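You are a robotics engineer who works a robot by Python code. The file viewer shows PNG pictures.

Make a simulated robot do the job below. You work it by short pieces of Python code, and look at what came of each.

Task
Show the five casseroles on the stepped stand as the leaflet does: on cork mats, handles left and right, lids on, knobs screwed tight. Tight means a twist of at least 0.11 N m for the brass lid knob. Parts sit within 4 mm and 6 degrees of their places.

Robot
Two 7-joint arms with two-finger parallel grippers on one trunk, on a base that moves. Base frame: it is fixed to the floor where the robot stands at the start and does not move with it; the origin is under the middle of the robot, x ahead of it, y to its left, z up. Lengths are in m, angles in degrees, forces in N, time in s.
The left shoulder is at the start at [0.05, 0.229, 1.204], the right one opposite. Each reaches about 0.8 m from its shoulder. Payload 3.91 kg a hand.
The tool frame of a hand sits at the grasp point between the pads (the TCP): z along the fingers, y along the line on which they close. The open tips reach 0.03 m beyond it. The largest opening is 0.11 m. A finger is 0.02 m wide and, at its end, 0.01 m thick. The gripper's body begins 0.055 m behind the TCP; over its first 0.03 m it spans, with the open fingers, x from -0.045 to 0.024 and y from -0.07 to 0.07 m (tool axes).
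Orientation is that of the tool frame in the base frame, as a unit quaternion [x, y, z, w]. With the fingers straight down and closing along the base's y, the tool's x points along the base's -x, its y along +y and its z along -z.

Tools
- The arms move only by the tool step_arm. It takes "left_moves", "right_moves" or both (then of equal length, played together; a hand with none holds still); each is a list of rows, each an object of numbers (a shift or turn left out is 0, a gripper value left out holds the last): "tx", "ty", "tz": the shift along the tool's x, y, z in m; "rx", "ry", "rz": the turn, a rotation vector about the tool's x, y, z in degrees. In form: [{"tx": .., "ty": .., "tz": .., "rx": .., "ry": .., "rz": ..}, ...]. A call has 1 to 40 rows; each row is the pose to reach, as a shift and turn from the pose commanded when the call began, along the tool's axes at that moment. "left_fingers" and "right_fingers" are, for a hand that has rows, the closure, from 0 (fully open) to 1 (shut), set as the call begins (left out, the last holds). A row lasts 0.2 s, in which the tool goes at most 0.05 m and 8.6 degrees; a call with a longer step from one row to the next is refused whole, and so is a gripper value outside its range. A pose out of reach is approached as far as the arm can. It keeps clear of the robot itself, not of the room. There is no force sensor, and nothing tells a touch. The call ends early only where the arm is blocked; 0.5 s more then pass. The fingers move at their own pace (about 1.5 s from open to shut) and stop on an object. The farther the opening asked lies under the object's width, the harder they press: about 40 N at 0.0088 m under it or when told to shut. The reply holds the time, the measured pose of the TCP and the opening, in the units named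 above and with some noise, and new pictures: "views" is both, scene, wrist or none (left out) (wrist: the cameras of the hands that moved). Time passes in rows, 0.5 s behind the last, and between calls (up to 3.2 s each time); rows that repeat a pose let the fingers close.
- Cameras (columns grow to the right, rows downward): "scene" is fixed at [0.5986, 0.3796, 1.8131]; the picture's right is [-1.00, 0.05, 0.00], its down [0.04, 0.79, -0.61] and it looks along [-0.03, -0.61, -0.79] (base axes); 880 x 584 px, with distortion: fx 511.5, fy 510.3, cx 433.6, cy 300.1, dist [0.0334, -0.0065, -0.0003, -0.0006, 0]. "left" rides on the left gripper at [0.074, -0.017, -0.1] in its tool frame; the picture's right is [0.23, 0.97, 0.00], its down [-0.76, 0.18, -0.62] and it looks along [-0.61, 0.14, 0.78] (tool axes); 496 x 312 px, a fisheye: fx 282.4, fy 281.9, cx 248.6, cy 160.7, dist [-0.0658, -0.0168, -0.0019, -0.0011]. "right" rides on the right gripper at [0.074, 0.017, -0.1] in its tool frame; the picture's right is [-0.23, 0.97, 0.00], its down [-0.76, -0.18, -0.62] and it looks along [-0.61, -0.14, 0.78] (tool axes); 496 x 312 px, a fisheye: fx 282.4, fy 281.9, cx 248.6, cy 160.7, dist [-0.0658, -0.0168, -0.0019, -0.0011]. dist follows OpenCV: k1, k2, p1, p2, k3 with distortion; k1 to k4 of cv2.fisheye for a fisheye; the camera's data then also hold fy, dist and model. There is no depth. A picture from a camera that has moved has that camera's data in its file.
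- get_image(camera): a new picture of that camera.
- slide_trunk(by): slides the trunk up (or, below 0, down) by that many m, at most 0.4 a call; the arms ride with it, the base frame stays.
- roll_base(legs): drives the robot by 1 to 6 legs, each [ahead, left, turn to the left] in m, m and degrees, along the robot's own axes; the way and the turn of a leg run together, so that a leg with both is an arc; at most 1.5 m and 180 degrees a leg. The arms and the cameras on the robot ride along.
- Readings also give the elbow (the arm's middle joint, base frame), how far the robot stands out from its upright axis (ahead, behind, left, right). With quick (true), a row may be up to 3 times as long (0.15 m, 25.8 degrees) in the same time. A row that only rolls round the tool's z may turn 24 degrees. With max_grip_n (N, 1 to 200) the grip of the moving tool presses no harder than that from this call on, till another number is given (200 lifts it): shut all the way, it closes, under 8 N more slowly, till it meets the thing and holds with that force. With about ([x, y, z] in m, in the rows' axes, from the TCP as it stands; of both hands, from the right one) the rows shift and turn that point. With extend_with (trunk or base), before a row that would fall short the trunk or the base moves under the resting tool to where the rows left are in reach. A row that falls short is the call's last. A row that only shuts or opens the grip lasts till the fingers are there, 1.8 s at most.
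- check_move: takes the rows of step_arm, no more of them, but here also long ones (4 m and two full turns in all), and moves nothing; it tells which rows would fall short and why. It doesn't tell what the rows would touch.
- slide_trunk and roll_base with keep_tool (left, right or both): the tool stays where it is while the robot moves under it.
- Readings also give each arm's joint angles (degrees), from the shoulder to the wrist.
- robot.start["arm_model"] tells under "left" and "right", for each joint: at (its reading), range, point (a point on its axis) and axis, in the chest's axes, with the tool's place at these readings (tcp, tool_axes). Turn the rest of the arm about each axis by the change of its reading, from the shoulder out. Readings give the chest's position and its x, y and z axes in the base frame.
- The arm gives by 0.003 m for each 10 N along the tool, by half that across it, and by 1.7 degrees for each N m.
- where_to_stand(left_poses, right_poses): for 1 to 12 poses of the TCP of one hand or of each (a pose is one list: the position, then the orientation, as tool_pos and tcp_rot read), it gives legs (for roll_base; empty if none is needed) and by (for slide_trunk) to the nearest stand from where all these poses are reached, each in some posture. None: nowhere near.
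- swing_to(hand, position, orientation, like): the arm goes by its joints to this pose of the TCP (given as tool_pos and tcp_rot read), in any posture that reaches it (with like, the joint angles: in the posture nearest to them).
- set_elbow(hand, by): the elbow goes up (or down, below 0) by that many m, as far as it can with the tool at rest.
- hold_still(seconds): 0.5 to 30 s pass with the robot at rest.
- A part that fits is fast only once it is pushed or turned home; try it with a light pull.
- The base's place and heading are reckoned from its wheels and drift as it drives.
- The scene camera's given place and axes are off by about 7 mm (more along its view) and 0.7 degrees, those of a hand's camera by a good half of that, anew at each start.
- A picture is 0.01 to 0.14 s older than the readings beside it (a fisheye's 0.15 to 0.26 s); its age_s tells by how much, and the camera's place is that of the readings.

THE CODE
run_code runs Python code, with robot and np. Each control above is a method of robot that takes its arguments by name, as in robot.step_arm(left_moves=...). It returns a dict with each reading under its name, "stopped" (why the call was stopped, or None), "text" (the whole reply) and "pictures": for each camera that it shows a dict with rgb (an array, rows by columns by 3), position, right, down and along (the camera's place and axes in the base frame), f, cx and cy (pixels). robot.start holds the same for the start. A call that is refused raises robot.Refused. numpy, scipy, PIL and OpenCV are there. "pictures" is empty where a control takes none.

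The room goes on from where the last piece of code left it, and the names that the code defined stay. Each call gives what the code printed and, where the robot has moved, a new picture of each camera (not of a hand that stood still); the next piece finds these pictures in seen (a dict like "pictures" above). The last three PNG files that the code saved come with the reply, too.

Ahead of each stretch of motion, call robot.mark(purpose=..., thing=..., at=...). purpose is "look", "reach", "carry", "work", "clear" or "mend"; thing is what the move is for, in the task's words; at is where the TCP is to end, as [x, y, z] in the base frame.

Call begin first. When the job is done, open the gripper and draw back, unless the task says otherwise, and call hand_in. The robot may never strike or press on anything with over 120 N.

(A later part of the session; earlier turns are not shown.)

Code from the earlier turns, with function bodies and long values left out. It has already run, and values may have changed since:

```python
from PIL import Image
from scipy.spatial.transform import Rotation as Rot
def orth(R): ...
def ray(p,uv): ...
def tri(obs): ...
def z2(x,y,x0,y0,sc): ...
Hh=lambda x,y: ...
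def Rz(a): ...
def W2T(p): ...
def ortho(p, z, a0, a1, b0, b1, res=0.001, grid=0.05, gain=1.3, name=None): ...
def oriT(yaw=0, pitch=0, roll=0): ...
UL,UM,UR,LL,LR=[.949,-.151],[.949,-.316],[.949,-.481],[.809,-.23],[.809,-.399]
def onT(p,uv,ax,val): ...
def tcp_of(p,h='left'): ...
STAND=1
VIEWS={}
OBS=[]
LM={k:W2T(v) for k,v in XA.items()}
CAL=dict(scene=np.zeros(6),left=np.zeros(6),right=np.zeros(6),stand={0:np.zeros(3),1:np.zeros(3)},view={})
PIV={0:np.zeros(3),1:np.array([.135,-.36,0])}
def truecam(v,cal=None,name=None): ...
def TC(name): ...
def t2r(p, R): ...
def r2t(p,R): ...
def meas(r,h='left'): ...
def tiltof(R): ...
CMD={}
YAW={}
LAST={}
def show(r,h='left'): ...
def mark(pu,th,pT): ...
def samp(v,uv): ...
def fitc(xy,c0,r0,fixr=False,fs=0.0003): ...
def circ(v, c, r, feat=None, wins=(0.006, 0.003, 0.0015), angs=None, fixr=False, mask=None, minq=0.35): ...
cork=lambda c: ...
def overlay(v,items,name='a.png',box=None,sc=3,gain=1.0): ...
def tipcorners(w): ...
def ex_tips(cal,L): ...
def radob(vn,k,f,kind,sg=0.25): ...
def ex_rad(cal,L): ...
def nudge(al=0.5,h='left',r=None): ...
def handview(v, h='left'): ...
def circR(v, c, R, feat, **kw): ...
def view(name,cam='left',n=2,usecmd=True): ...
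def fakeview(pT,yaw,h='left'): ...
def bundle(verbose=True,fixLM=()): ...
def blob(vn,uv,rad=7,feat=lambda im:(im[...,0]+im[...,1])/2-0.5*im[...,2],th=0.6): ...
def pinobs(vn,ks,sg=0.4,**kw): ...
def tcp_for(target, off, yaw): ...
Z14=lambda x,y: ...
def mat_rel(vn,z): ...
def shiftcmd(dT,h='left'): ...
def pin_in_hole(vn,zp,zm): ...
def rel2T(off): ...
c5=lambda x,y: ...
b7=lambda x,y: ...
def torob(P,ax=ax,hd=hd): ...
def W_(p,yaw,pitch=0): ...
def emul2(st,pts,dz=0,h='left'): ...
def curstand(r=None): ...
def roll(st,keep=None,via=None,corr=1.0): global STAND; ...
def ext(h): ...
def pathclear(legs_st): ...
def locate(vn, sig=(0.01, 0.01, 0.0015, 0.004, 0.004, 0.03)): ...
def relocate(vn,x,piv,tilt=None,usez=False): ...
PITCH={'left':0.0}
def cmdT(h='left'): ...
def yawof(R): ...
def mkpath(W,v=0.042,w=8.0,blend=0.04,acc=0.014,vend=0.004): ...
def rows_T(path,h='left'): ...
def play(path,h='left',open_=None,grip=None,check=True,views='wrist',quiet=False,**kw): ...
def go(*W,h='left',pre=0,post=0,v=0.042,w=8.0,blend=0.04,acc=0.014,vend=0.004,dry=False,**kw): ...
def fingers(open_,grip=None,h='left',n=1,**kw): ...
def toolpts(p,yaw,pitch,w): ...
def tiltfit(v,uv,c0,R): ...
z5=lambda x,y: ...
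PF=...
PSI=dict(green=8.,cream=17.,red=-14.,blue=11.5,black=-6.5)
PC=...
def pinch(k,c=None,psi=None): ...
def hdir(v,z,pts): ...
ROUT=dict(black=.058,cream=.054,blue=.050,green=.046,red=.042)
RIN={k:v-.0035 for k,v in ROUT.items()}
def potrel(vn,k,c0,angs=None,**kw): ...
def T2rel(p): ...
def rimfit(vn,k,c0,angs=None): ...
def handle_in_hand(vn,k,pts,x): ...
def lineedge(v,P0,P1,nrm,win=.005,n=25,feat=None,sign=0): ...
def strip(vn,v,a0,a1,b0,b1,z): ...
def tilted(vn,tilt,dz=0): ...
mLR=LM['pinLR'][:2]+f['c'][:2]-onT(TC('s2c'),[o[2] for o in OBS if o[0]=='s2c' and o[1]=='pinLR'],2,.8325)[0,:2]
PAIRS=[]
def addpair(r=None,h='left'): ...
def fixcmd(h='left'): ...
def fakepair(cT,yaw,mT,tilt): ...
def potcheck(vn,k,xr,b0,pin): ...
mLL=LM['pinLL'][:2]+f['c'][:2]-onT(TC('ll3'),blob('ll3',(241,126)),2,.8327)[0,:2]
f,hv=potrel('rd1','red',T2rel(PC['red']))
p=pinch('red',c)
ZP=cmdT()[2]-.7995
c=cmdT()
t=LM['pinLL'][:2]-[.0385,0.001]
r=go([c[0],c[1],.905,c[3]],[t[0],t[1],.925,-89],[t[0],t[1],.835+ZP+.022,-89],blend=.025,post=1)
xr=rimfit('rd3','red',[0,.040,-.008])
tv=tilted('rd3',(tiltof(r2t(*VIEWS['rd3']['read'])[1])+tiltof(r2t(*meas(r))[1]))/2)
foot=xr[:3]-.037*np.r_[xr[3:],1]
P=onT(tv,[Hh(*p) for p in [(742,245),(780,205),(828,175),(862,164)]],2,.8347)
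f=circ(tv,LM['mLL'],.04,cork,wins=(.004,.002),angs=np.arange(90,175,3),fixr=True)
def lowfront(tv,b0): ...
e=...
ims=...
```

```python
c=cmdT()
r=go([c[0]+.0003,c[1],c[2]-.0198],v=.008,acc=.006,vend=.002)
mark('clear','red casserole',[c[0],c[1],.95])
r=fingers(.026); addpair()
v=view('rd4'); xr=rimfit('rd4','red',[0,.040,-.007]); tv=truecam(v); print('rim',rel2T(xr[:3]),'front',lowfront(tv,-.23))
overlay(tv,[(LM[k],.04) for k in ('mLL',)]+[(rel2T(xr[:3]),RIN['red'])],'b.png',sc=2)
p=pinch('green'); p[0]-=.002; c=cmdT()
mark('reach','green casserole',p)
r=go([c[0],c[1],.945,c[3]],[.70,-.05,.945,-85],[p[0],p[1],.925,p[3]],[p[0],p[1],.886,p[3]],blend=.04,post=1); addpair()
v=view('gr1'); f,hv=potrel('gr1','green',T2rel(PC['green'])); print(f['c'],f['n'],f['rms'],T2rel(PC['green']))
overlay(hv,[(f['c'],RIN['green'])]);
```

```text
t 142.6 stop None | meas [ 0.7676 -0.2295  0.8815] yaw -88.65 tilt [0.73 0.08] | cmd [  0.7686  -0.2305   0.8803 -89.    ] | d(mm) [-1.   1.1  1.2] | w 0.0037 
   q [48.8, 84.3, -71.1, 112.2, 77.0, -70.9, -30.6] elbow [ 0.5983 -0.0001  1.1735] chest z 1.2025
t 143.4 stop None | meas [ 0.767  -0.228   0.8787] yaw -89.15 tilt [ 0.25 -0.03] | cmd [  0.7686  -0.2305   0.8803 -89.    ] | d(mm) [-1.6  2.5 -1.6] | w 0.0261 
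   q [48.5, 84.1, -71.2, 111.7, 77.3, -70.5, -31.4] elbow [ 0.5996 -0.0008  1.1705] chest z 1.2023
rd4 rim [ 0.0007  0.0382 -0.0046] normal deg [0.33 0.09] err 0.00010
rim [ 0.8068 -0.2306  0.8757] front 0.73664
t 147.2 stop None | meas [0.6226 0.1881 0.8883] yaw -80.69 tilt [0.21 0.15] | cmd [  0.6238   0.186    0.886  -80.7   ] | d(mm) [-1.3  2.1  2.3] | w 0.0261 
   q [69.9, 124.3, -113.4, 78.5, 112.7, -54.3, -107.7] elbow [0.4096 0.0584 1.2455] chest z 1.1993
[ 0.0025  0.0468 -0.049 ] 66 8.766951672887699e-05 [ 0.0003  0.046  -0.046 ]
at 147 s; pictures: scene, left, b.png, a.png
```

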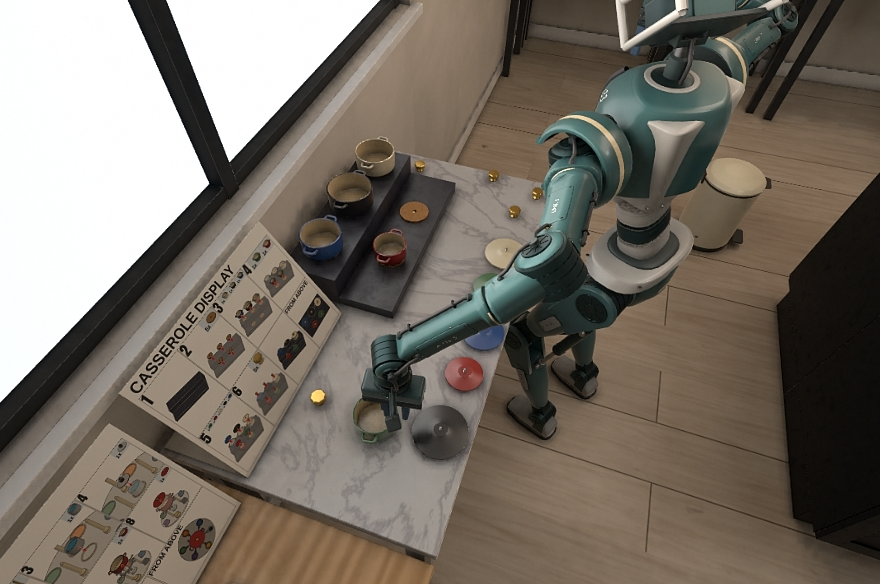

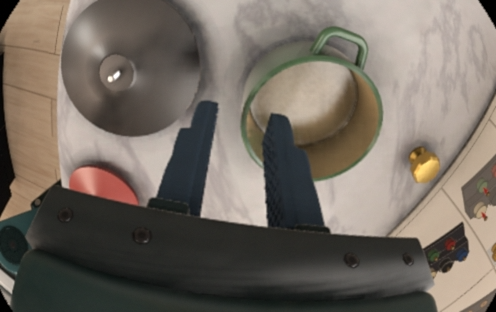

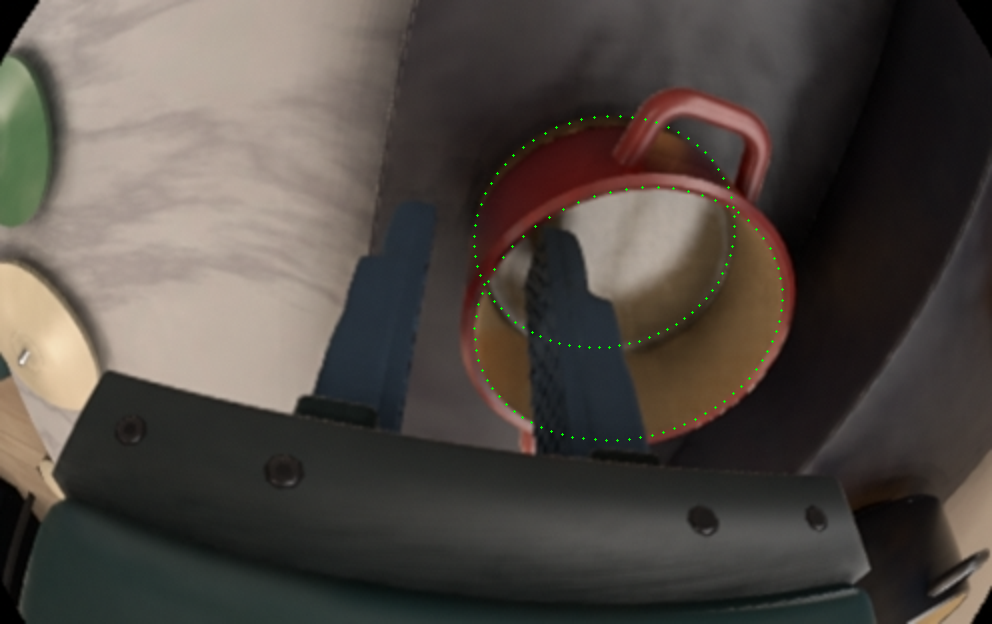

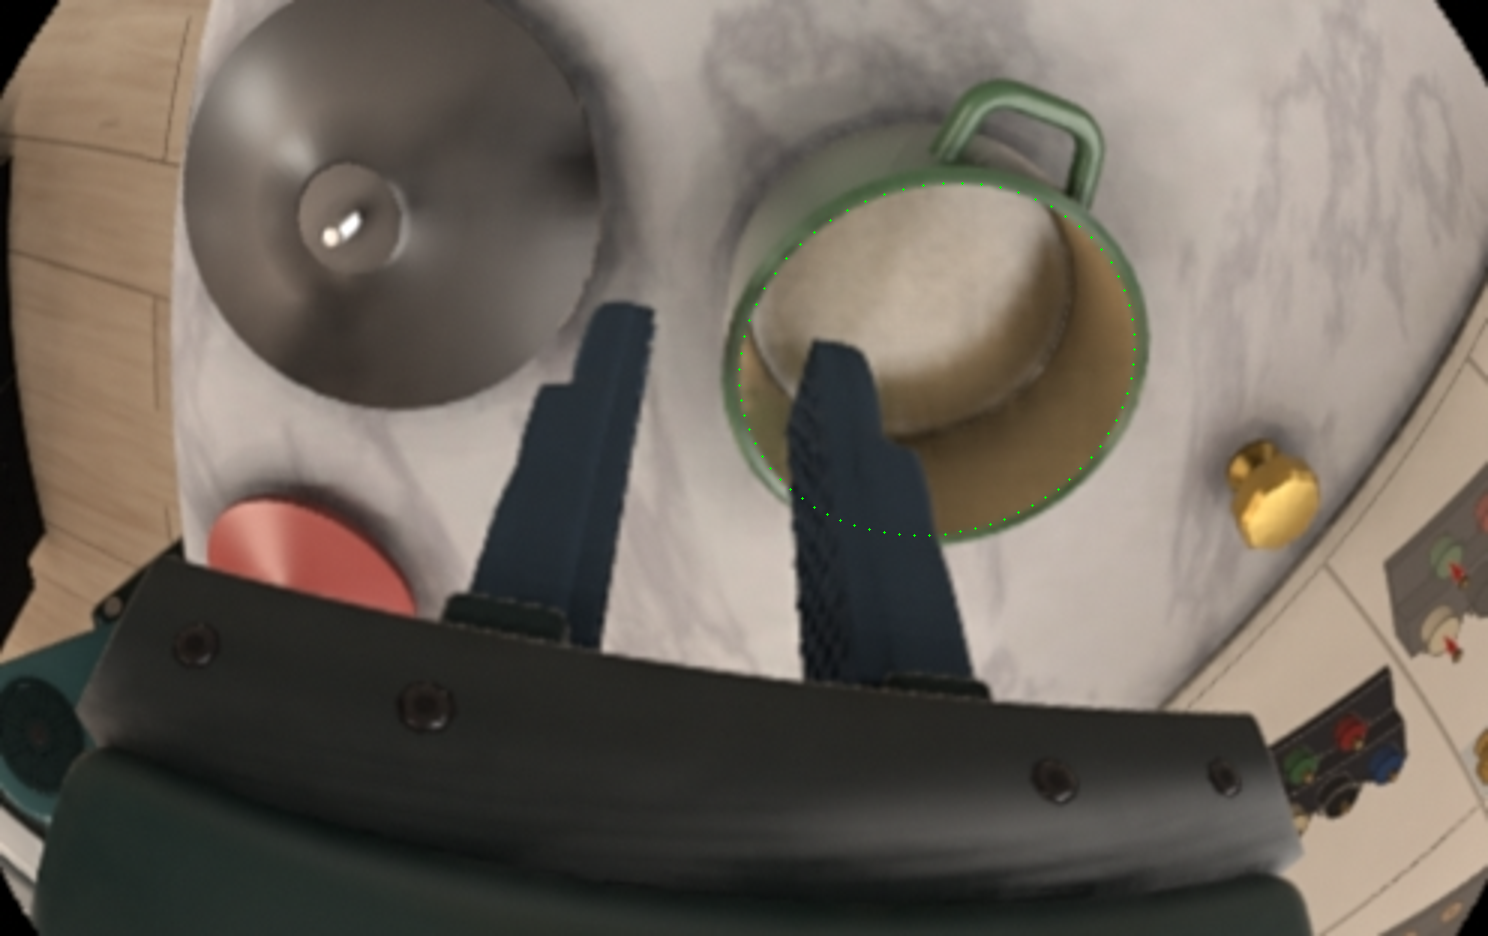

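```python
xr=rimfit('gr1','green',f['c']); ah=handle_in_hand('gr1','green',[Hh(998,91),Hh(1092,131)],xr)
c=rel2T(xr[:3]); p=pinch('green',c); p[2]+=.001; print(c,p)
r=go(list(p),v=0.02); addpair()
r=fingers(0,200)
v=view('gr2'); xr=rimfit('gr2','green',[0,.044,-.008]); ZP=cmdT()[2]-.7985; print('ZP',ZP)
c=cmdT(); t=LM['pinLR'][:2]-[.0415,0.0]
mark('carry','green casserole',[t[0],t[1],.835+ZP])
r=go([c[0],c[1],.925,c[3]],[.70,-.15,.95,-86],[t[0]-.01,t[1],.95,-89],[t[0],t[1],.835+ZP+.024,-89],blend=.035,post=1)
v=view('gr3'); xr=rimfit('gr3','green',[0,.044,-.008]); tv=tilted('gr3',(tiltof(r2t(*VIEWS['gr3']['read'])[1])+tiltof(r2t(*meas(r))[1]))/2)
foot=xr[:3]-.0405*np.r_[xr[3:],1]; print('foot',rel2T(foot),LM['pinLR'],'front',lowfront(tv,-.40))
e=lineedge(tv,[.715,-.562,.8285],[.735,-.562,.8285],[0,1,0]); 
overlay(tv,[(np.r_[mLR,.8347],.04),(rel2T(xr[:3]),RIN['green'])]);
```

```text
gr1 rim [ 0.0025  0.0468 -0.049 ] normal deg [ 0.32 -0.07] err 0.00005
handle -1.9165137950523095 -2.959755859418302 0.05935756579985734
[0.6704 0.1911 0.837 ] [  0.627   0.184   0.845 -80.7  ]
t 148.5 stop None | meas [0.6248 0.1852 0.8464] yaw -80.69 tilt [0.17 0.3 ] | cmd [  0.627   0.184   0.845 -80.7  ] | d(mm) [-2.3  1.2  1.4] | w 0.0261 
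   q [75.1, 119.8, -122.6, 74.6, 114.0, -49.4, -108.5] elbow [0.4314 0.0594 1.2252] chest z 1.1993
t 149.3 stop None | meas [0.6265 0.1855 0.8475] yaw -80.86 tilt [0.68 0.28] | cmd [  0.627   0.184   0.845 -80.7  ] | d(mm) [-0.5  1.5  2.5] | w 0.0042 
   q [75.1, 120.3, -122.4, 75.0, 113.9, -48.9, -108.6] elbow [0.4267 0.0619 1.2271] chest z 1.1997
gr2 rim [ 0.0013  0.0429 -0.0077] normal deg [0.44 1.68] err 0.00006
ZP 0.04653178312931128
t 153.7 stop None | meas [ 0.7631 -0.3993  0.905 ] yaw -89.15 tilt [-0.41 -0.01] | cmd [  0.7649  -0.4002   0.9055 -89.    ] | d(mm) [-1.8  0.9 -0.5] | w 0.0041 
   q [59.1, 56.4, -70.2, 107.6, 72.5, -88.7, -12.0] elbow [ 0.6767 -0.1101  1.1108] chest z 1.1986
gr3 rim [ 0.0012  0.043  -0.0079] normal deg [0.26 2.02] err 0.00008
foot [ 0.8065 -0.4005  0.8571] [ 0.8064 -0.4002  0.8324] front 0.738
at 154 s; pictures: scene, left, a.png
```

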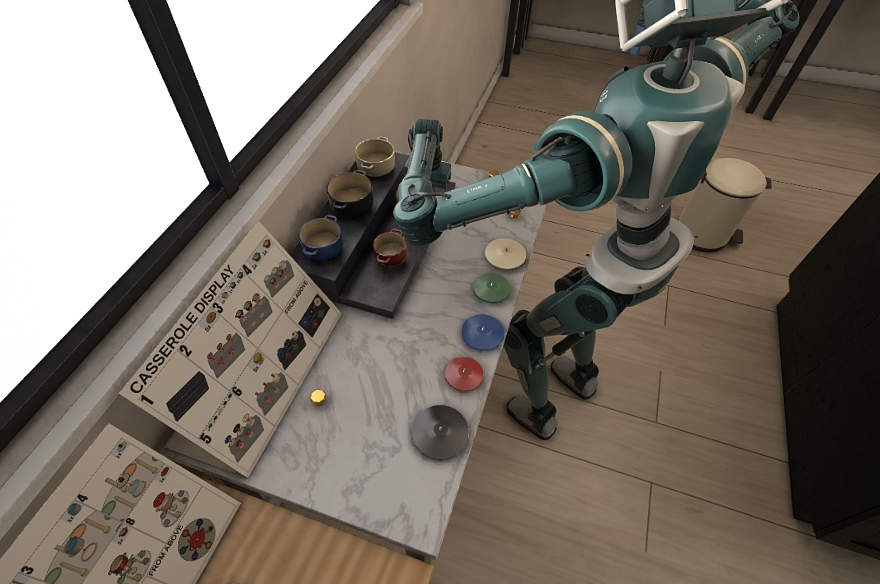

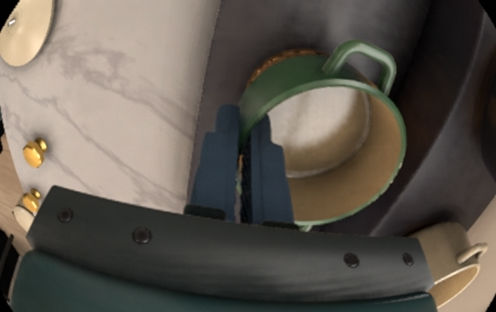

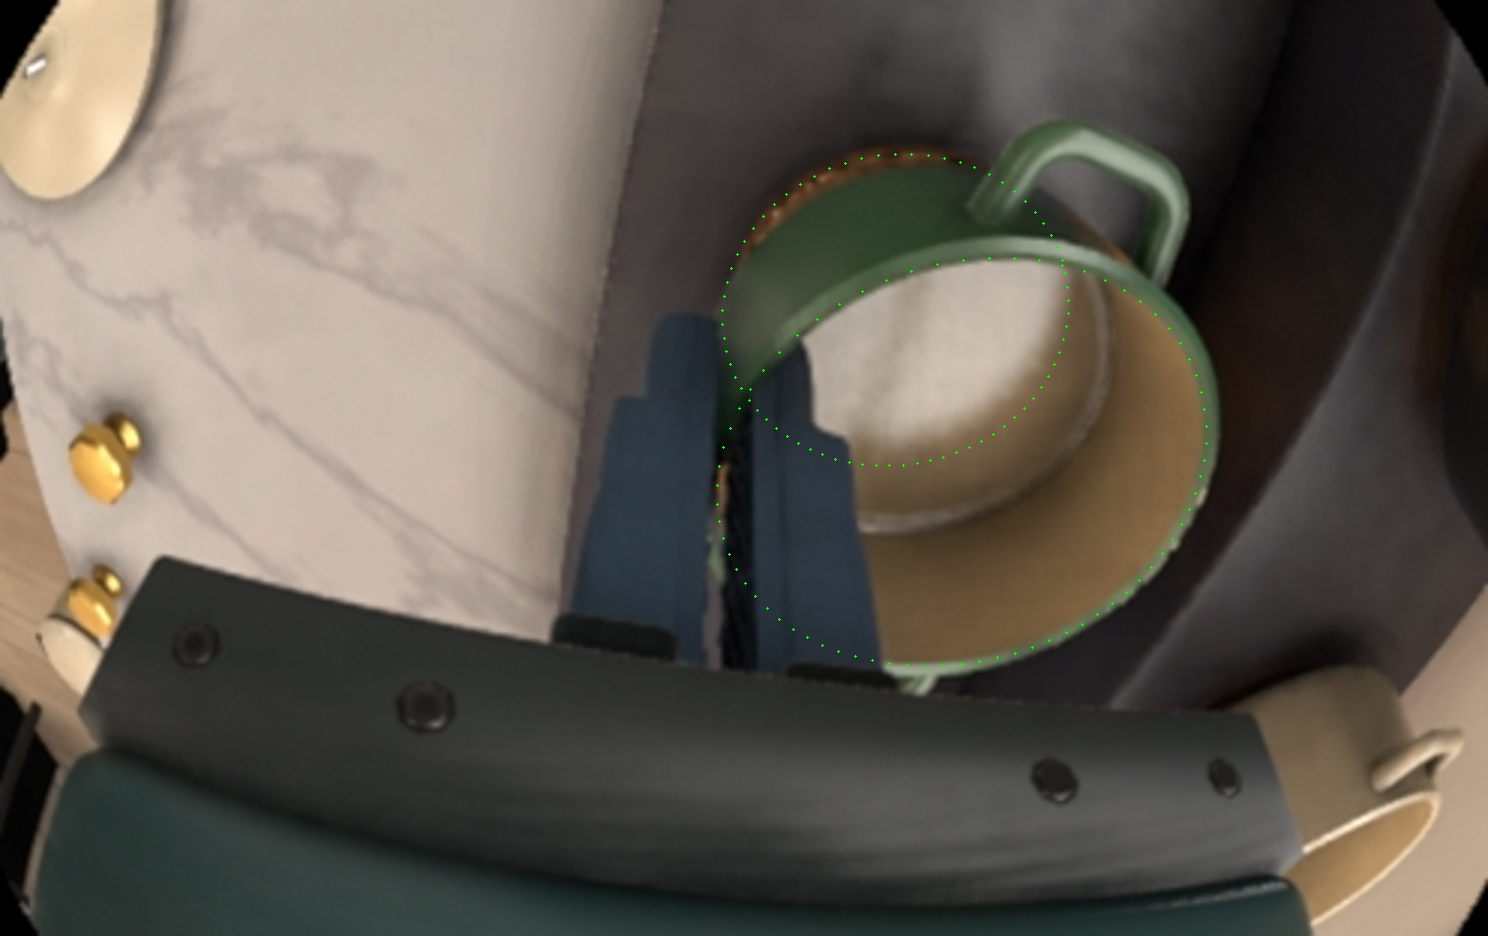

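```python
ah=handle_in_hand('gr3','green',[Hh(1062,135),Hh(1172,186)],xr)
c=cmdT(); ctr=c[:2]+Rz(np.radians(c[3]))[:2,:2]@[0,.0416]+[.0013,-.0003]; yw=-90-ah+0.7; t=ctr-Rz(np.radians(yw))[:2,:2]@[0,.0416]
r=go([t[0],t[1],c[2]-.008,yw],[t[0],t[1],c[2]-.0228,yw],v=.008,acc=.006,vend=.002,blend=.003)
mark('clear','green casserole',[c[0],c[1],.95])
r=fingers(.026); addpair()
v=view('gr4'); xr=rimfit('gr4','green',[0,.044,-.007]); tv=truecam(v); print('rim',rel2T(xr[:3]),'front',lowfront(tv,-.40))
fixcmd()
overlay(tv,[(np.r_[mLR,.8347],.04),(rel2T(xr[:3]),RIN['green'])],'b.png',sc=2)
# lids: outlines in the earlier views
LIDC=dict(black=[.537,.171],red=[.531,.0255],blue=[.522,-.096],green=[.5385,-.234],cream=[.5335,-.358])
LV=dict(black=['S0','L0','gr1'],red=['S0','L0','cr2'],blue=['S0','L0','R0','cr1','cr2','rd1'],green=['S0','L0','R0'],cream=['S0','R0','bl1','L0'])
for k in LIDC:
    fs=[]
    for vn in LV[k]:
        f=circ(TC(vn),np.r_[LIDC[k],.806],ROUT[k]+.0005,None,wins=(.004,.002,.0015)); fs.append((TC(vn),f)); print(k,vn,f['c'],'%.4f'%f['r'],f['n'])
    X,e=tri([(v,f['uv']) for v,f in fs]); print('  ->',W2T(X),e)
```

```text
handle -2.299469287743511 -2.7286564596096117 0.05941729368865415
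t 154.7 stop None | meas [ 0.7654 -0.4003  0.8857] yaw -86.77 tilt [0.85 0.28] | cmd [  0.7662  -0.4019   0.8827 -87.0005] | d(mm) [-0.9  1.7  3. ] | w 0.0041 
   q [57.1, 55.4, -71.3, 106.2, 69.3, -86.6, -9.8] elbow [ 0.6789 -0.115   1.1015] chest z 1.198
t 155.5 stop None | meas [ 0.7651 -0.3995  0.8826] yaw -86.84 tilt [-0.1   0.06] | cmd [  0.7662  -0.4019   0.8827 -87.0005] | d(mm) [-1.1  2.4 -0.1] | w 0.0258 
   q [56.9, 55.3, -71.2, 105.5, 70.0, -86.1, -10.5] elbow [ 0.6776 -0.1138  1.0975] chest z 1.1987
gr4 rim [ 0.0013  0.0418 -0.0043] normal deg [0.59 0.11] err 0.00006
rim [ 0.8081 -0.4011  0.8784] front 0.736
fix z mm 0.1 tilt deg [ 0.03 -0.03] z res [-0.4 -0.   2.  -0.8  0.5 -0.9 -0.4  0.1 -0.5  0.3 -0.4 -0.6 -1.6  2.   1.1 -0.1]
black S0 [0.5356 0.1714 0.806 ] 0.0583 47
black L0 [0.5362 0.1725 0.806 ] 0.0602 53
black gr1 [0.5371 0.1719 0.806 ] 0.0580 53
  -> [0.5363 0.1719 0.806 ] [array([-0.4,  0.1]), array([-0.3, -0.1]), array([-1. , -0.3])]
red S0 [0.5286 0.0253 0.806 ] 0.0423 75
red L0 [0.53   0.0264 0.806 ] 0.0425 83
red cr2 [0.5275 0.0251 0.806 ] 0.0438 40
  -> [0.5284 0.0263 0.8086] [array([-0. , -0.2]), array([-0.1, -0.2]), array([ 0.7, -1. ])]
blue S0 [ 0.5198 -0.0966  0.806 ] 0.0505 55
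blue L0 [ 0.5217 -0.0965  0.806 ] 0.0509 84
blue R0 [ 0.5214 -0.0929  0.806 ] 0.0510 59
blue cr1 [ 0.5167 -0.0989  0.806 ] 0.0513 77
blue cr2 [ 0.5188 -0.0994  0.806 ] 0.0516 76
blue rd1 [ 0.5206 -0.0955  0.806 ] 0.0530 36
  -> [ 0.5199 -0.0951  0.8093] [array([-0.1, -0.3]), array([0.2, 0. ]), array([-0.5, -0.1]), array([2.3, 0. ]), array([-0., -1.]), array([-3.,  1.])]
green S0 [ 0.5353 -0.2347  0.806 ] 0.0465 58
green L0 [ 0.5369 -0.2348  0.806 ] 0.0466 66
green R0 [ 0.5351 -0.2348  0.806 ] 0.0487 50
  -> [ 0.5356 -0.2345  0.8064] [array([-0.1, -0.1]), array([ 0.2, -0.4]), array([0.1, 0.3])]
cream S0 [ 0.5314 -0.3589  0.806 ] 0.0548 66
cream R0 [ 0.5325 -0.3582  0.806 ] 0.0549 84
cream bl1 [ 0.5309 -0.358   0.806 ] 0.0546 68
cream L0 [ 0.5328 -0.3595  0.806 ] 0.0551 52
  -> [ 0.5315 -0.3575  0.808 ] [array([-0.1, -0.1]), array([ 0.2, -0. ]), array([-0.2,  0.4]), array([ 0.1, -0.1])]
at 156 s; pictures: scene, left, b.png
```

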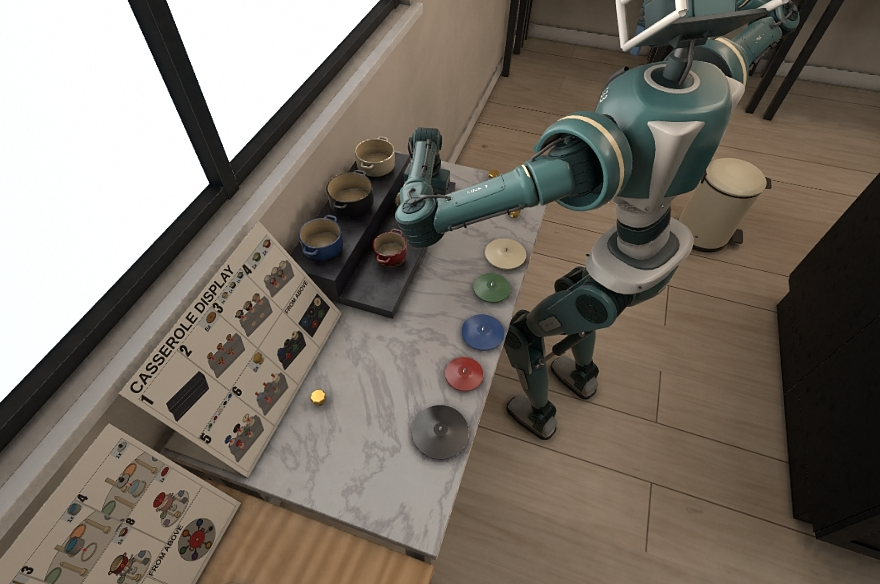

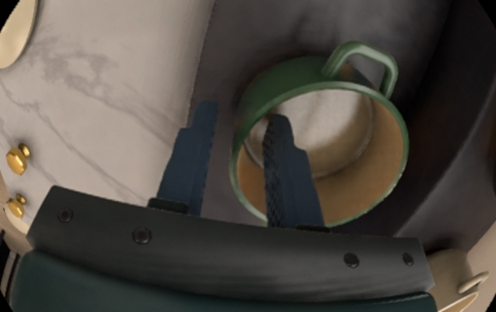

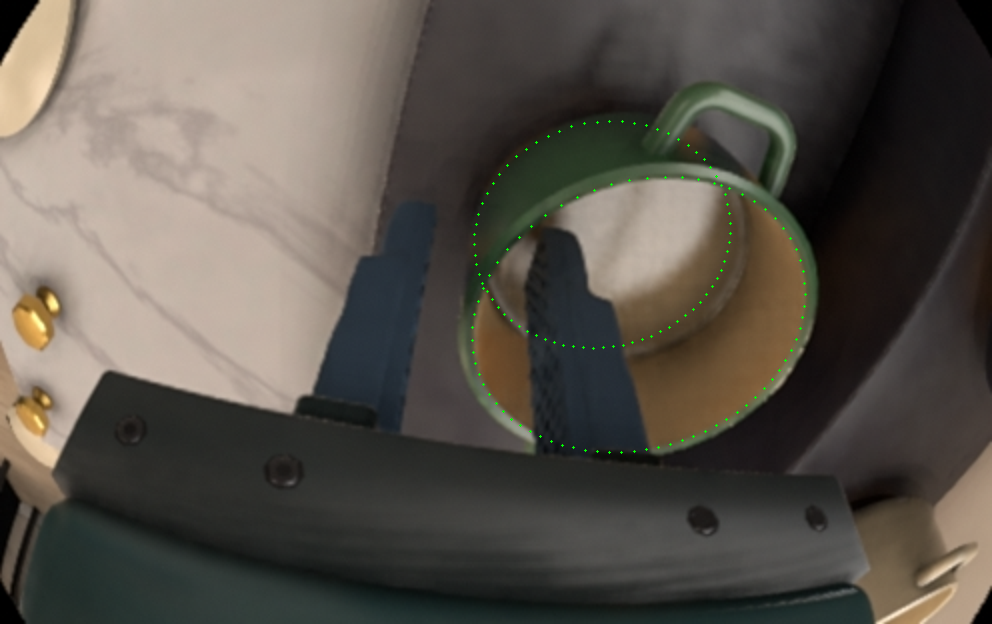

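```python
def tile(specs,name,sc=10,gain=1.2):
    ims=[]
    for vn,(x,y),(w,h) in specs:
        im=Image.fromarray(np.clip(VIEWS[vn]['rgb']*float(gain),0,255).astype(np.uint8)).crop((x-w//2,y-h//2,x-w//2+w,y-h//2+h)).resize((w*sc,h*sc),Image.BICUBIC); ims.append(np.array(im))
    Image.fromarray(np.hstack(ims)).save(name)
tile([('rd1',(74,42),(40,44)),('cr2',(70,150),(40,44)),('bl1',(118,60),(40,44)),('gr1',(116,74),(40,44))],'a.png')
tile([('bk1',(153,97),(56,66)),('m5b',(468,57),(56,66)),('gr1',(424,165),(56,66)),('m2a',(28,108),(56,66))],'b.png',sc=7)
```

```text
at 156 s; pictures: a.png, b.png
```

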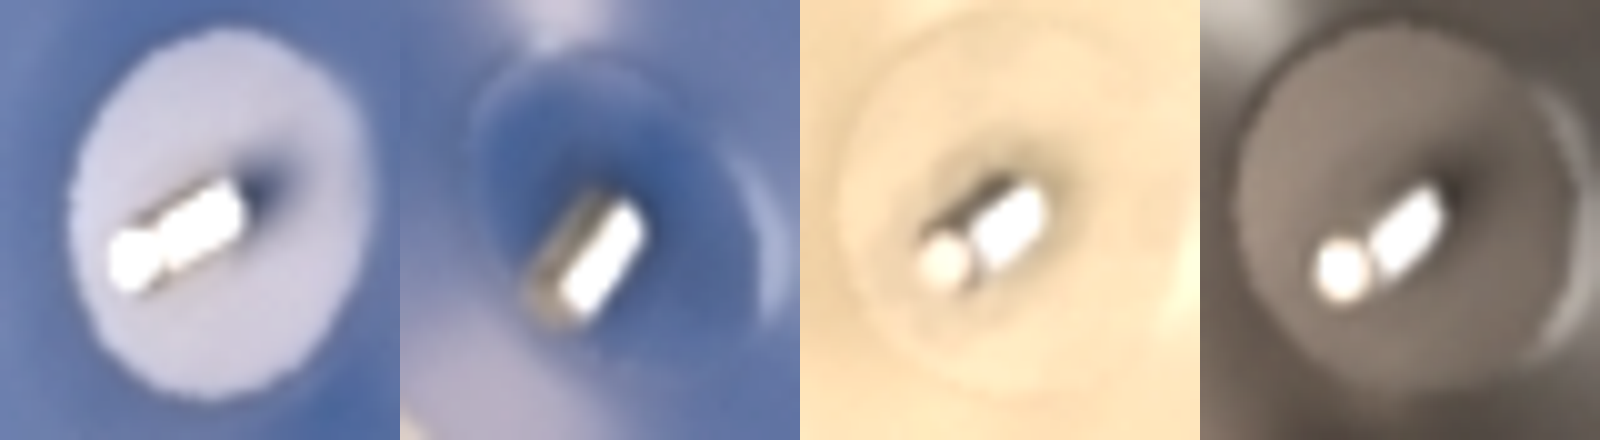

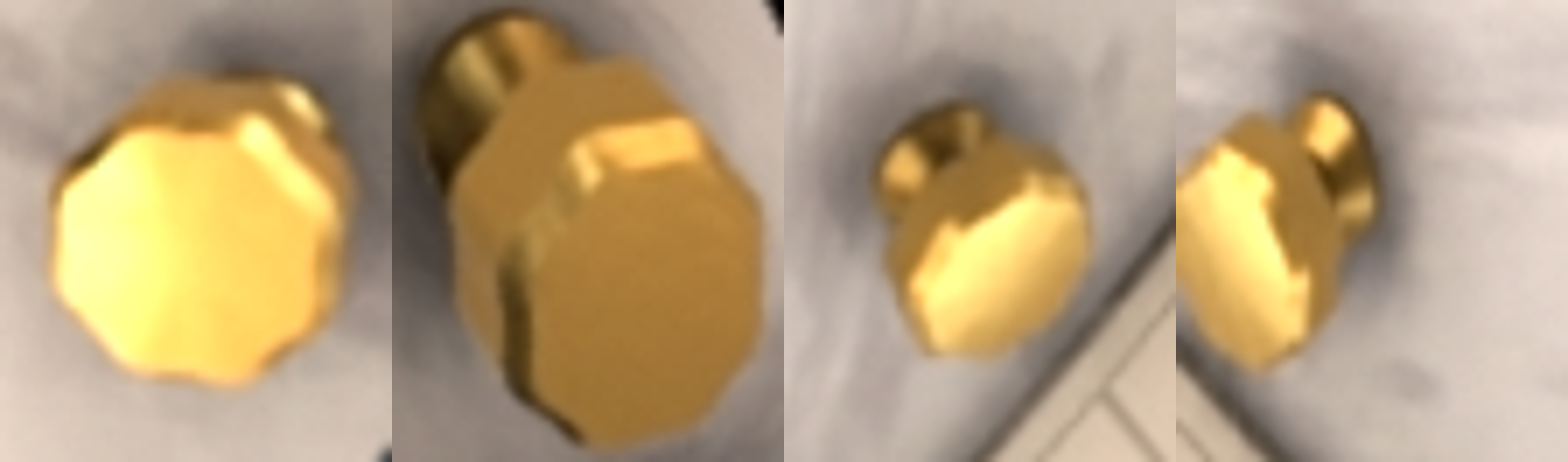

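```python
def tl(i,x,y,c,w,h,sc): return z2(x-i*w*sc,y,c[0]-w//2,c[1]-h//2,sc)
def onaxis(v,uv,xy):
    d=W2T(ray(v,uv))[0]; c=W2T(v['position']); t=((np.array(xy)-c[:2])@d[:2])/(d[:2]@d[:2]); P=c+d*t; return P[2],np.round((P[:2]-xy)*1000,1)
for i,(vn,k,c,base,top) in enumerate([('rd1','blue',(74,42),(222,213),(135,260)),('cr2','blue',(70,150),(605,222),(555,295)),('bl1','cream',(118,60),(1012,207),(945,260)),('gr1','black',(116,74),(1408,208),(1342,270))]):
    v=TC(vn); f=circ(v,np.r_[LIDC[k],.8075],ROUT[k]+.0005,None,wins=(.004,.002,.0015)); f=circR(v,f['c'],ROUT[k]+.0005,None,wins=(.002,)); xy=f['c'][:2]
    ub,ut=tl(i,*base,c,40,44,10),tl(i,*top,c,40,44,10); print(vn,k,f['c'],'base',onaxis(v,ub,xy),'top',onaxis(v,ut,xy))
    zb=onaxis(v,ub,xy)[0]; fb=circ(v,np.r_[xy,zb],.013,None,wins=(.003,.0015)); print('   boss r',fb['r'],fb['n'],fb['c'])
LIDC=dict(black=[.5363,.1719],red=[.5284,.026],blue=[.520,-.0955],green=[.5356,-.2345],cream=[.5315,-.3578])
c=cmdT()
for dz in (0,.075):
    print('trunk',dz)
    for k,tg in (('black',UM),('red',LL),('blue',UL),('green',LR),('cream',UR)):
        m=LIDC[k]; y=dict(black=30,red=20,blue=10,green=-10,cream=-30)[k]
        emul2(curstand(),[[.75,-.3,.97,-20],[.66,m[1]*.7-.07,.93,y],[m[0]+.02,m[1],.885,y],[m[0],m[1],.87,y],[m[0],m[1],.85,y],[m[0],m[1],.87,y],[.65,m[1]*.7-.07,.92,y],[tg[0]-.08,tg[1],1.03,0],[tg[0],tg[1],1.0,0]],dz)
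```

```text
rd1 blue [ 0.5163 -0.0962  0.8046] base (np.float64(0.81185696660608), array([ 0. , -0.3])) top (np.float64(0.82361410231723), array([ 0. , -0.1]))
   boss r 0.014245641505470525 80 [ 0.5153 -0.0963  0.8119]
cr2 blue [ 0.52   -0.0963  0.8091] base (np.float64(0.8182789757682709), array([ 0.1, -0. ])) top (np.float64(0.826664228595837), array([ 0.2, -0.1]))
   boss r 0.012684487818693463 49 [ 0.5213 -0.096   0.8183]
bl1 cream [ 0.531  -0.3578  0.8065] base (np.float64(0.8144598473514589), array([ 0.1, -0.1])) top (np.float64(0.8256475076425924), array([ 0.1, -0.1]))
   boss r 0.01382344574707833 54 [ 0.5307 -0.3584  0.8145]
gr1 black [0.5365 0.1711 0.8044] base (np.float64(0.8125120133028159), array([-0.,  0.])) top (np.float64(0.8238142176709953), array([ 0., -0.]))
   boss r 0.013909253731884261 77 [0.536  0.1705 0.8125]
trunk 0
   every row is in reach
   every row is in reach
   every row is in reach
   left hand would fall short: row 3, 4, 5, 6, 7 (row 3: joint 4 at its end (1 is at the shoulder); short by 0.07 m and 0.0 degrees; another posture of the arm reaches the last pose; with extend_with the robot looks for a place from which the rows are in reach)
   left hand would fall short: row 3, 4, 5, 6, 7 (row 3: joint 4 at its end (1 is at the shoulder); short by 0.04 m and 0.0 degrees; another posture of the arm reaches the last pose; with extend_with the robot looks for a place from which the rows are in reach)
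trunk 0.075
   every row is in reach
   every row is in reach
   every row is in reach
   every row is in reach
   every row is in reach
at 156 s; pictures: scene
```

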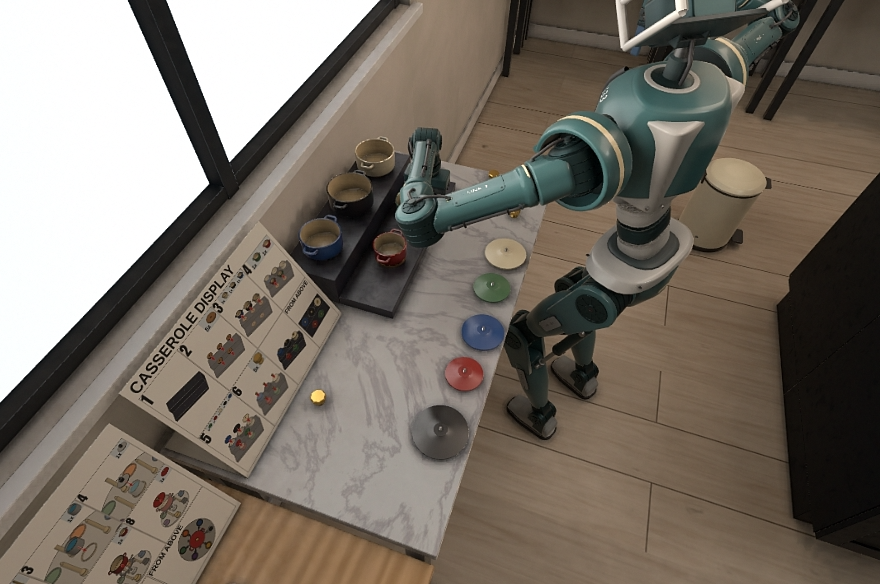

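```python
def trunk(by,keep=None):
    z0=LAST['r']['chest position'][2]; r=robot.slide_trunk(by=by,**({'keep_tool':keep} if keep else {})); LAST['r']=r
    global STAND
    old=STAND; STAND=max(CAL['stand'])+1; CAL['stand'][STAND]=CAL['stand'][old].copy(); PIV[STAND]=PIV[old].copy()
    p,R=CMD['left']; CMD['left']=(p+[0,0,0 if keep else by],R); show(r); print('chest moved',r['chest position'][2]-z0,r['trunk travel left (down, up)'])
    return r
m=LIDC['black']; mark('reach','black lid',[m[0],m[1],.8455])
r=trunk(0.072); addpair()
pic=robot.get_image(camera='left')['pictures']['left']; print(r2t(*tcp_of(pic))[0])
r=go([.68,-.1,.96,-55],[m[0],m[1],.93,-10],[m[0],m[1],.875,-10],blend=.05,post=1); addpair(); fixcmd()
v=view('lk1'); hv=handview(v)
def lidrel(vn,k,c0,angs=None):
    hv=handview(VIEWS[vn]); angs=[a for a in range(0,360,3) if not(a<48 or a>318)] if angs is None else angs
    f=circ(hv,c0,ROUT[k]+.0005,None,wins=(.005,.0025,.0015),angs=angs); f=circR(hv,f['c'],ROUT[k]+.0005,None,wins=(.002,),angs=angs); print(vn,'lid',f['c'],f['n'],'%.5f'%f['rms']); return f,hv
f,hv=lidrel('lk1','black',T2rel(np.r_[m,.8065]))
overlay(hv,[(f['c'],ROUT['black']+.0005),(f['c']+[0,0,.008],.0137),(f['c']+[0,0,.019],.0025)]);
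```

```text
t 157.8 stop the arm was blocked (the scanner: something stands in the trunk's way); the commanded pose is now the measured one | meas [ 0.7666 -0.4002  0.9137] yaw -86.84 tilt [-0.1   0.06] | cmd [  0.7663  -0.4019   0.9547 -87.0005] | d(mm) [  0.4   1.8 -41. ] | w 0.0258 
   q [57.0, 55.3, -71.8, 105.2, 70.0, -85.6, -10.5] elbow [ 0.6762 -0.1118  1.1326] chest z 1.232
chest moved 0.033299999999999885 [-0.451, 0.052]
[ 0.7656 -0.4011  0.9125]
t 162.0 stop None | meas [0.5366 0.1742 0.8491] yaw -9.97 tilt [ 0.24 -0.09] | cmd [  0.5363   0.1719   0.875  -10.    ] | d(mm) [  0.3   2.3 -25.9] | w 0.0261 
   q [70.1, 124.7, -134.2, 82.1, 123.4, -35.0, -46.7] elbow [0.404  0.0565 1.2767] chest z 1.2333
fix z mm -33.4 tilt deg [ 0.45 -0.05] z res [-5.1  5.1]
lk1 lid [-0.0006 -0.0011 -0.0415] 56 0.00006
at 162 s; pictures: scene, right, left, a.png
```

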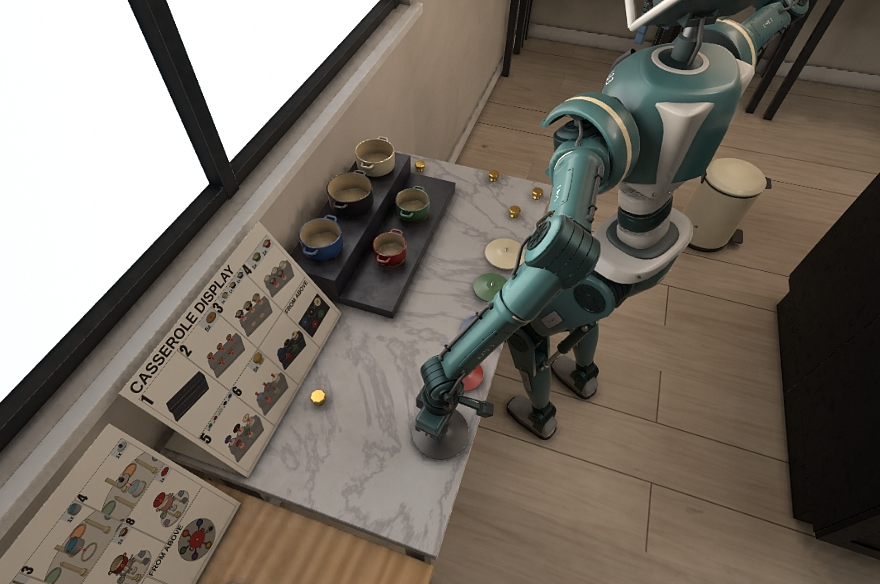

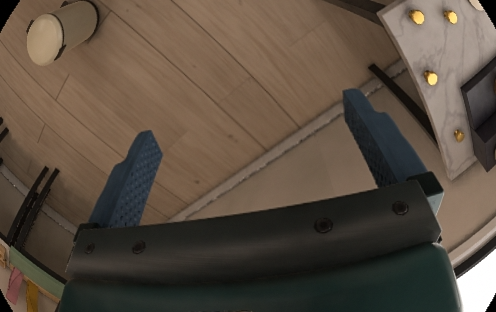

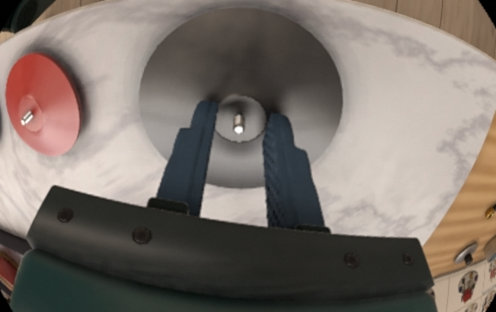

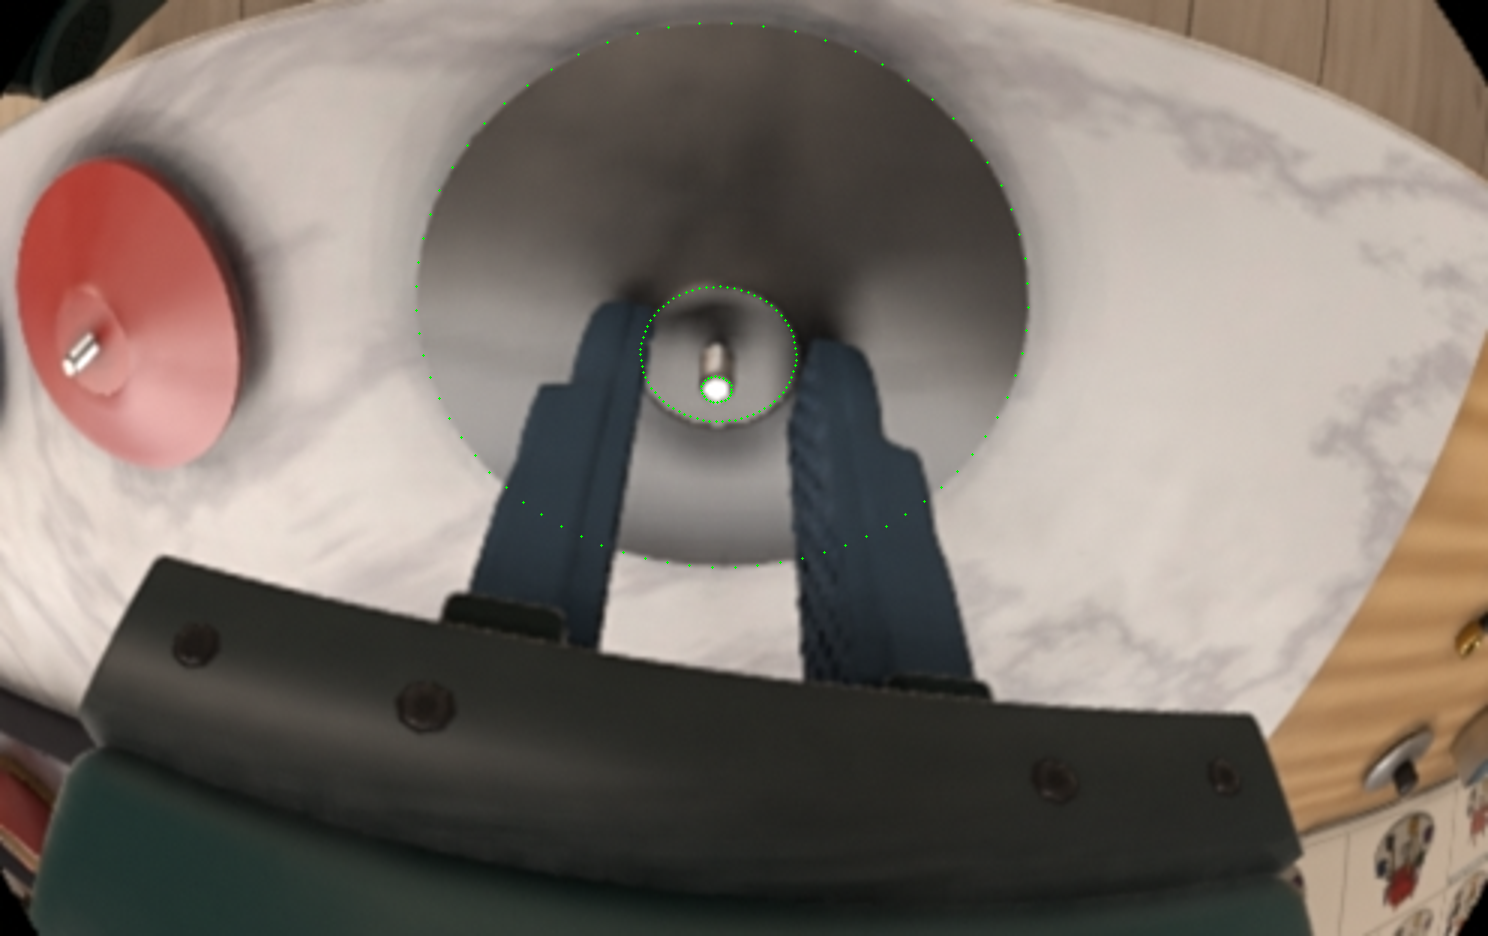

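```python
def resync(r=None,h='left'):
    r=r or LAST['r']; pic=robot.get_image(camera=h)['pictures'][h]; p,R=meas(r,h); p2,R2=tcp_of(pic,h); R=orth(R+R2)
    y=yawof(r2t(p,R)[1]); y0=YAW[h]; YAW[h]=y0+(y-y0+180)%360-180
    Rl=t2r(np.zeros(3),oriT(y,PITCH[h]))[1]; Rm=Rot.from_rotvec(0.5*Rot.from_matrix(R@Rl.T).as_rotvec()).as_matrix()@Rl
    CMD[h]=((p+p2)/2,Rm); PAIRS[:]=[q for q in PAIRS if q[0]!=STAND]; addpair(r,h); print('resync',cmdT(h))
def trunk(by,keep=None):
    global STAND
    z0=LAST['r']['chest position'][2]; r=robot.slide_trunk(by=by,**({'keep_tool':keep} if keep else {})); LAST['r']=r
    old=STAND; STAND=max(CAL['stand'])+1; CAL['stand'][STAND]=CAL['stand'][old].copy(); PIV[STAND]=PIV[old].copy()
    p,R=CMD['left']; CMD['left']=(p+[0,0,0 if keep else by],R); show(r); print('chest moved',r['chest position'][2]-z0,r['trunk travel left (down, up)'])
    if r['stopped']: resync(r); raise RuntimeError(r['stopped'])
    return r
resync()
Sx=view('Sx','scene',8); sv=TC('Sx')
POTZ=dict(blue=.9395,black=.947,cream=.9435,red=.8725,green=.876); PK=dict(blue='UL',black='UM',cream='UR',red='LL',green='LR')
for k in PK:
    u=[o[2] for o in OBS if o[0]=='S0' and o[1]=='pin'+PK[k]][0]; pin=onT(TC('S0'),u,2,LM['pin'+PK[k]][2])[0]
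    f0=circ(TC('S0'),PC[k],RIN[k],PF[k],wins=(.004,.003,.002))
    f=circ(sv,np.r_[pin[:2],PC[k][2]-.7995+(.8948 if PK[k][0]=='U' else .8347)],RIN[k],PF[k],wins=(.004,.003,.002)); print(k,np.round((f['c']-pin)[:2]*1000,1),f['c'][2],'%.4f'%f['r'],f['n'],'start bias',np.round((f0['c']-PC[k])[:2]*1000,1))
ims=[np.array(ortho(sv,z,a-.075,a+.075,-.57,-.06,res=0.0004,grid=0,gain=1.6))[:370,:1270] for z,a in ((.938,.947),(.869,.807))]
Image.fromarray(np.vstack(ims)).save('a.png')
c=cmdT()
for k,tg in (('black',UM),('red',LL),('blue',UL),('green',LR),('cream',UR)):
    m=LIDC[k]; y=dict(black=-10,red=-20,blue=-20,green=-30,cream=-40)[k]
    emul2(curstand(),[[.62,.1,.92,-20],[.75,-.1,.97,-20],[.68,m[1]*.7-.07,.90,y],[m[0]+.03,m[1],.865,y],[m[0],m[1],.86,y],[m[0],m[1],.845,y],[m[0],m[1],.86,y],[.66,m[1]*.7-.07,.89,y],[tg[0]-.08,tg[1],1.03,-45],[tg[0],tg[1],1.0,-45]],0)
```

```text
resync [ 0.5367  0.174   0.8493 -9.8795]
blue [ 1.6 -0.7] 0.938918673738385 0.0461 90 start bias [-0.4  0.2]
black [ 0.4 -2.8] 0.9450201417104124 0.0556 64 start bias [-1.  1.]
cream [ 1.3 -1.3] 0.9434137150158316 0.0496 56 start bias [-0.3  0.4]
red [ 0.6 -0.5] 0.8717516787711476 0.0395 88 start bias [-0.3  0.5]
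green [ 3.  -0.7] 0.8752010616352511 0.0419 90 start bias [ 0.2 -0.5]
   every row is in reach
   every row is in reach
   every row is in reach
   every row is in reach
   every row is in reach
at 162 s; pictures: scene, a.png
```

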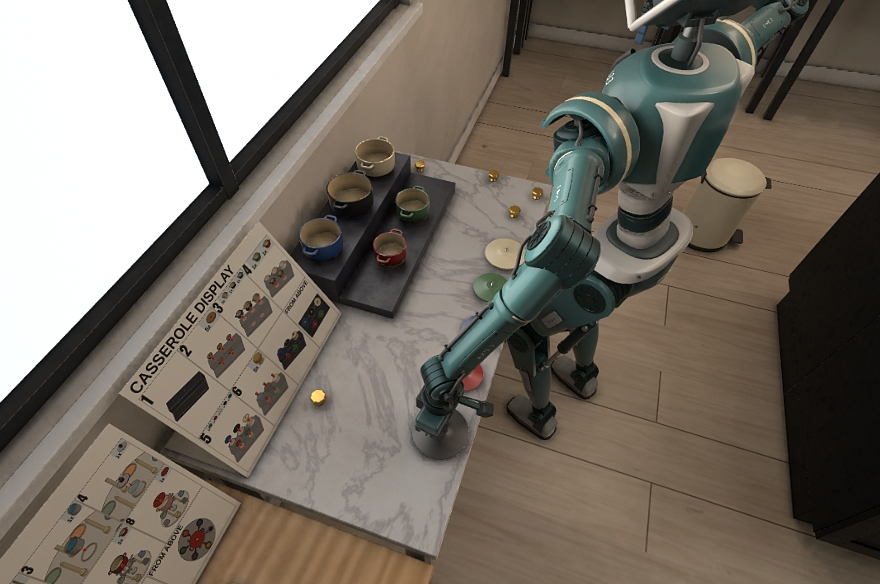

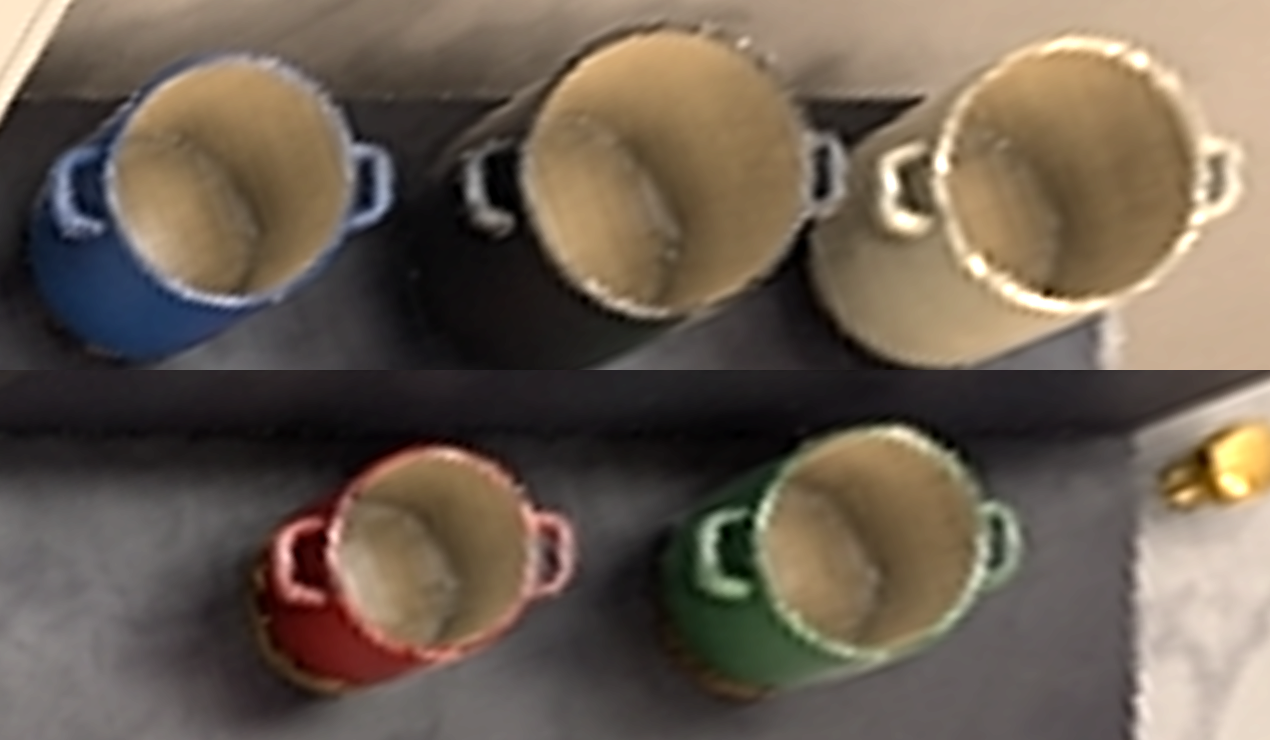

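```python
print(cmdT())
p=robot.get_image(camera='left')['pictures']['left']
from PIL import Image
Image.fromarray(p['rgb']).resize((496*3,312*3),Image.LANCZOS).save('a.png')
p=robot.get_image(camera='scene')['pictures']['scene']
Image.fromarray(p['rgb']).resize((880*2,584*2),Image.LANCZOS).save('b.png')
```

```text
[ 0.5367  0.174   0.8493 -9.8795]
at 162 s; pictures: a.png, b.png
```

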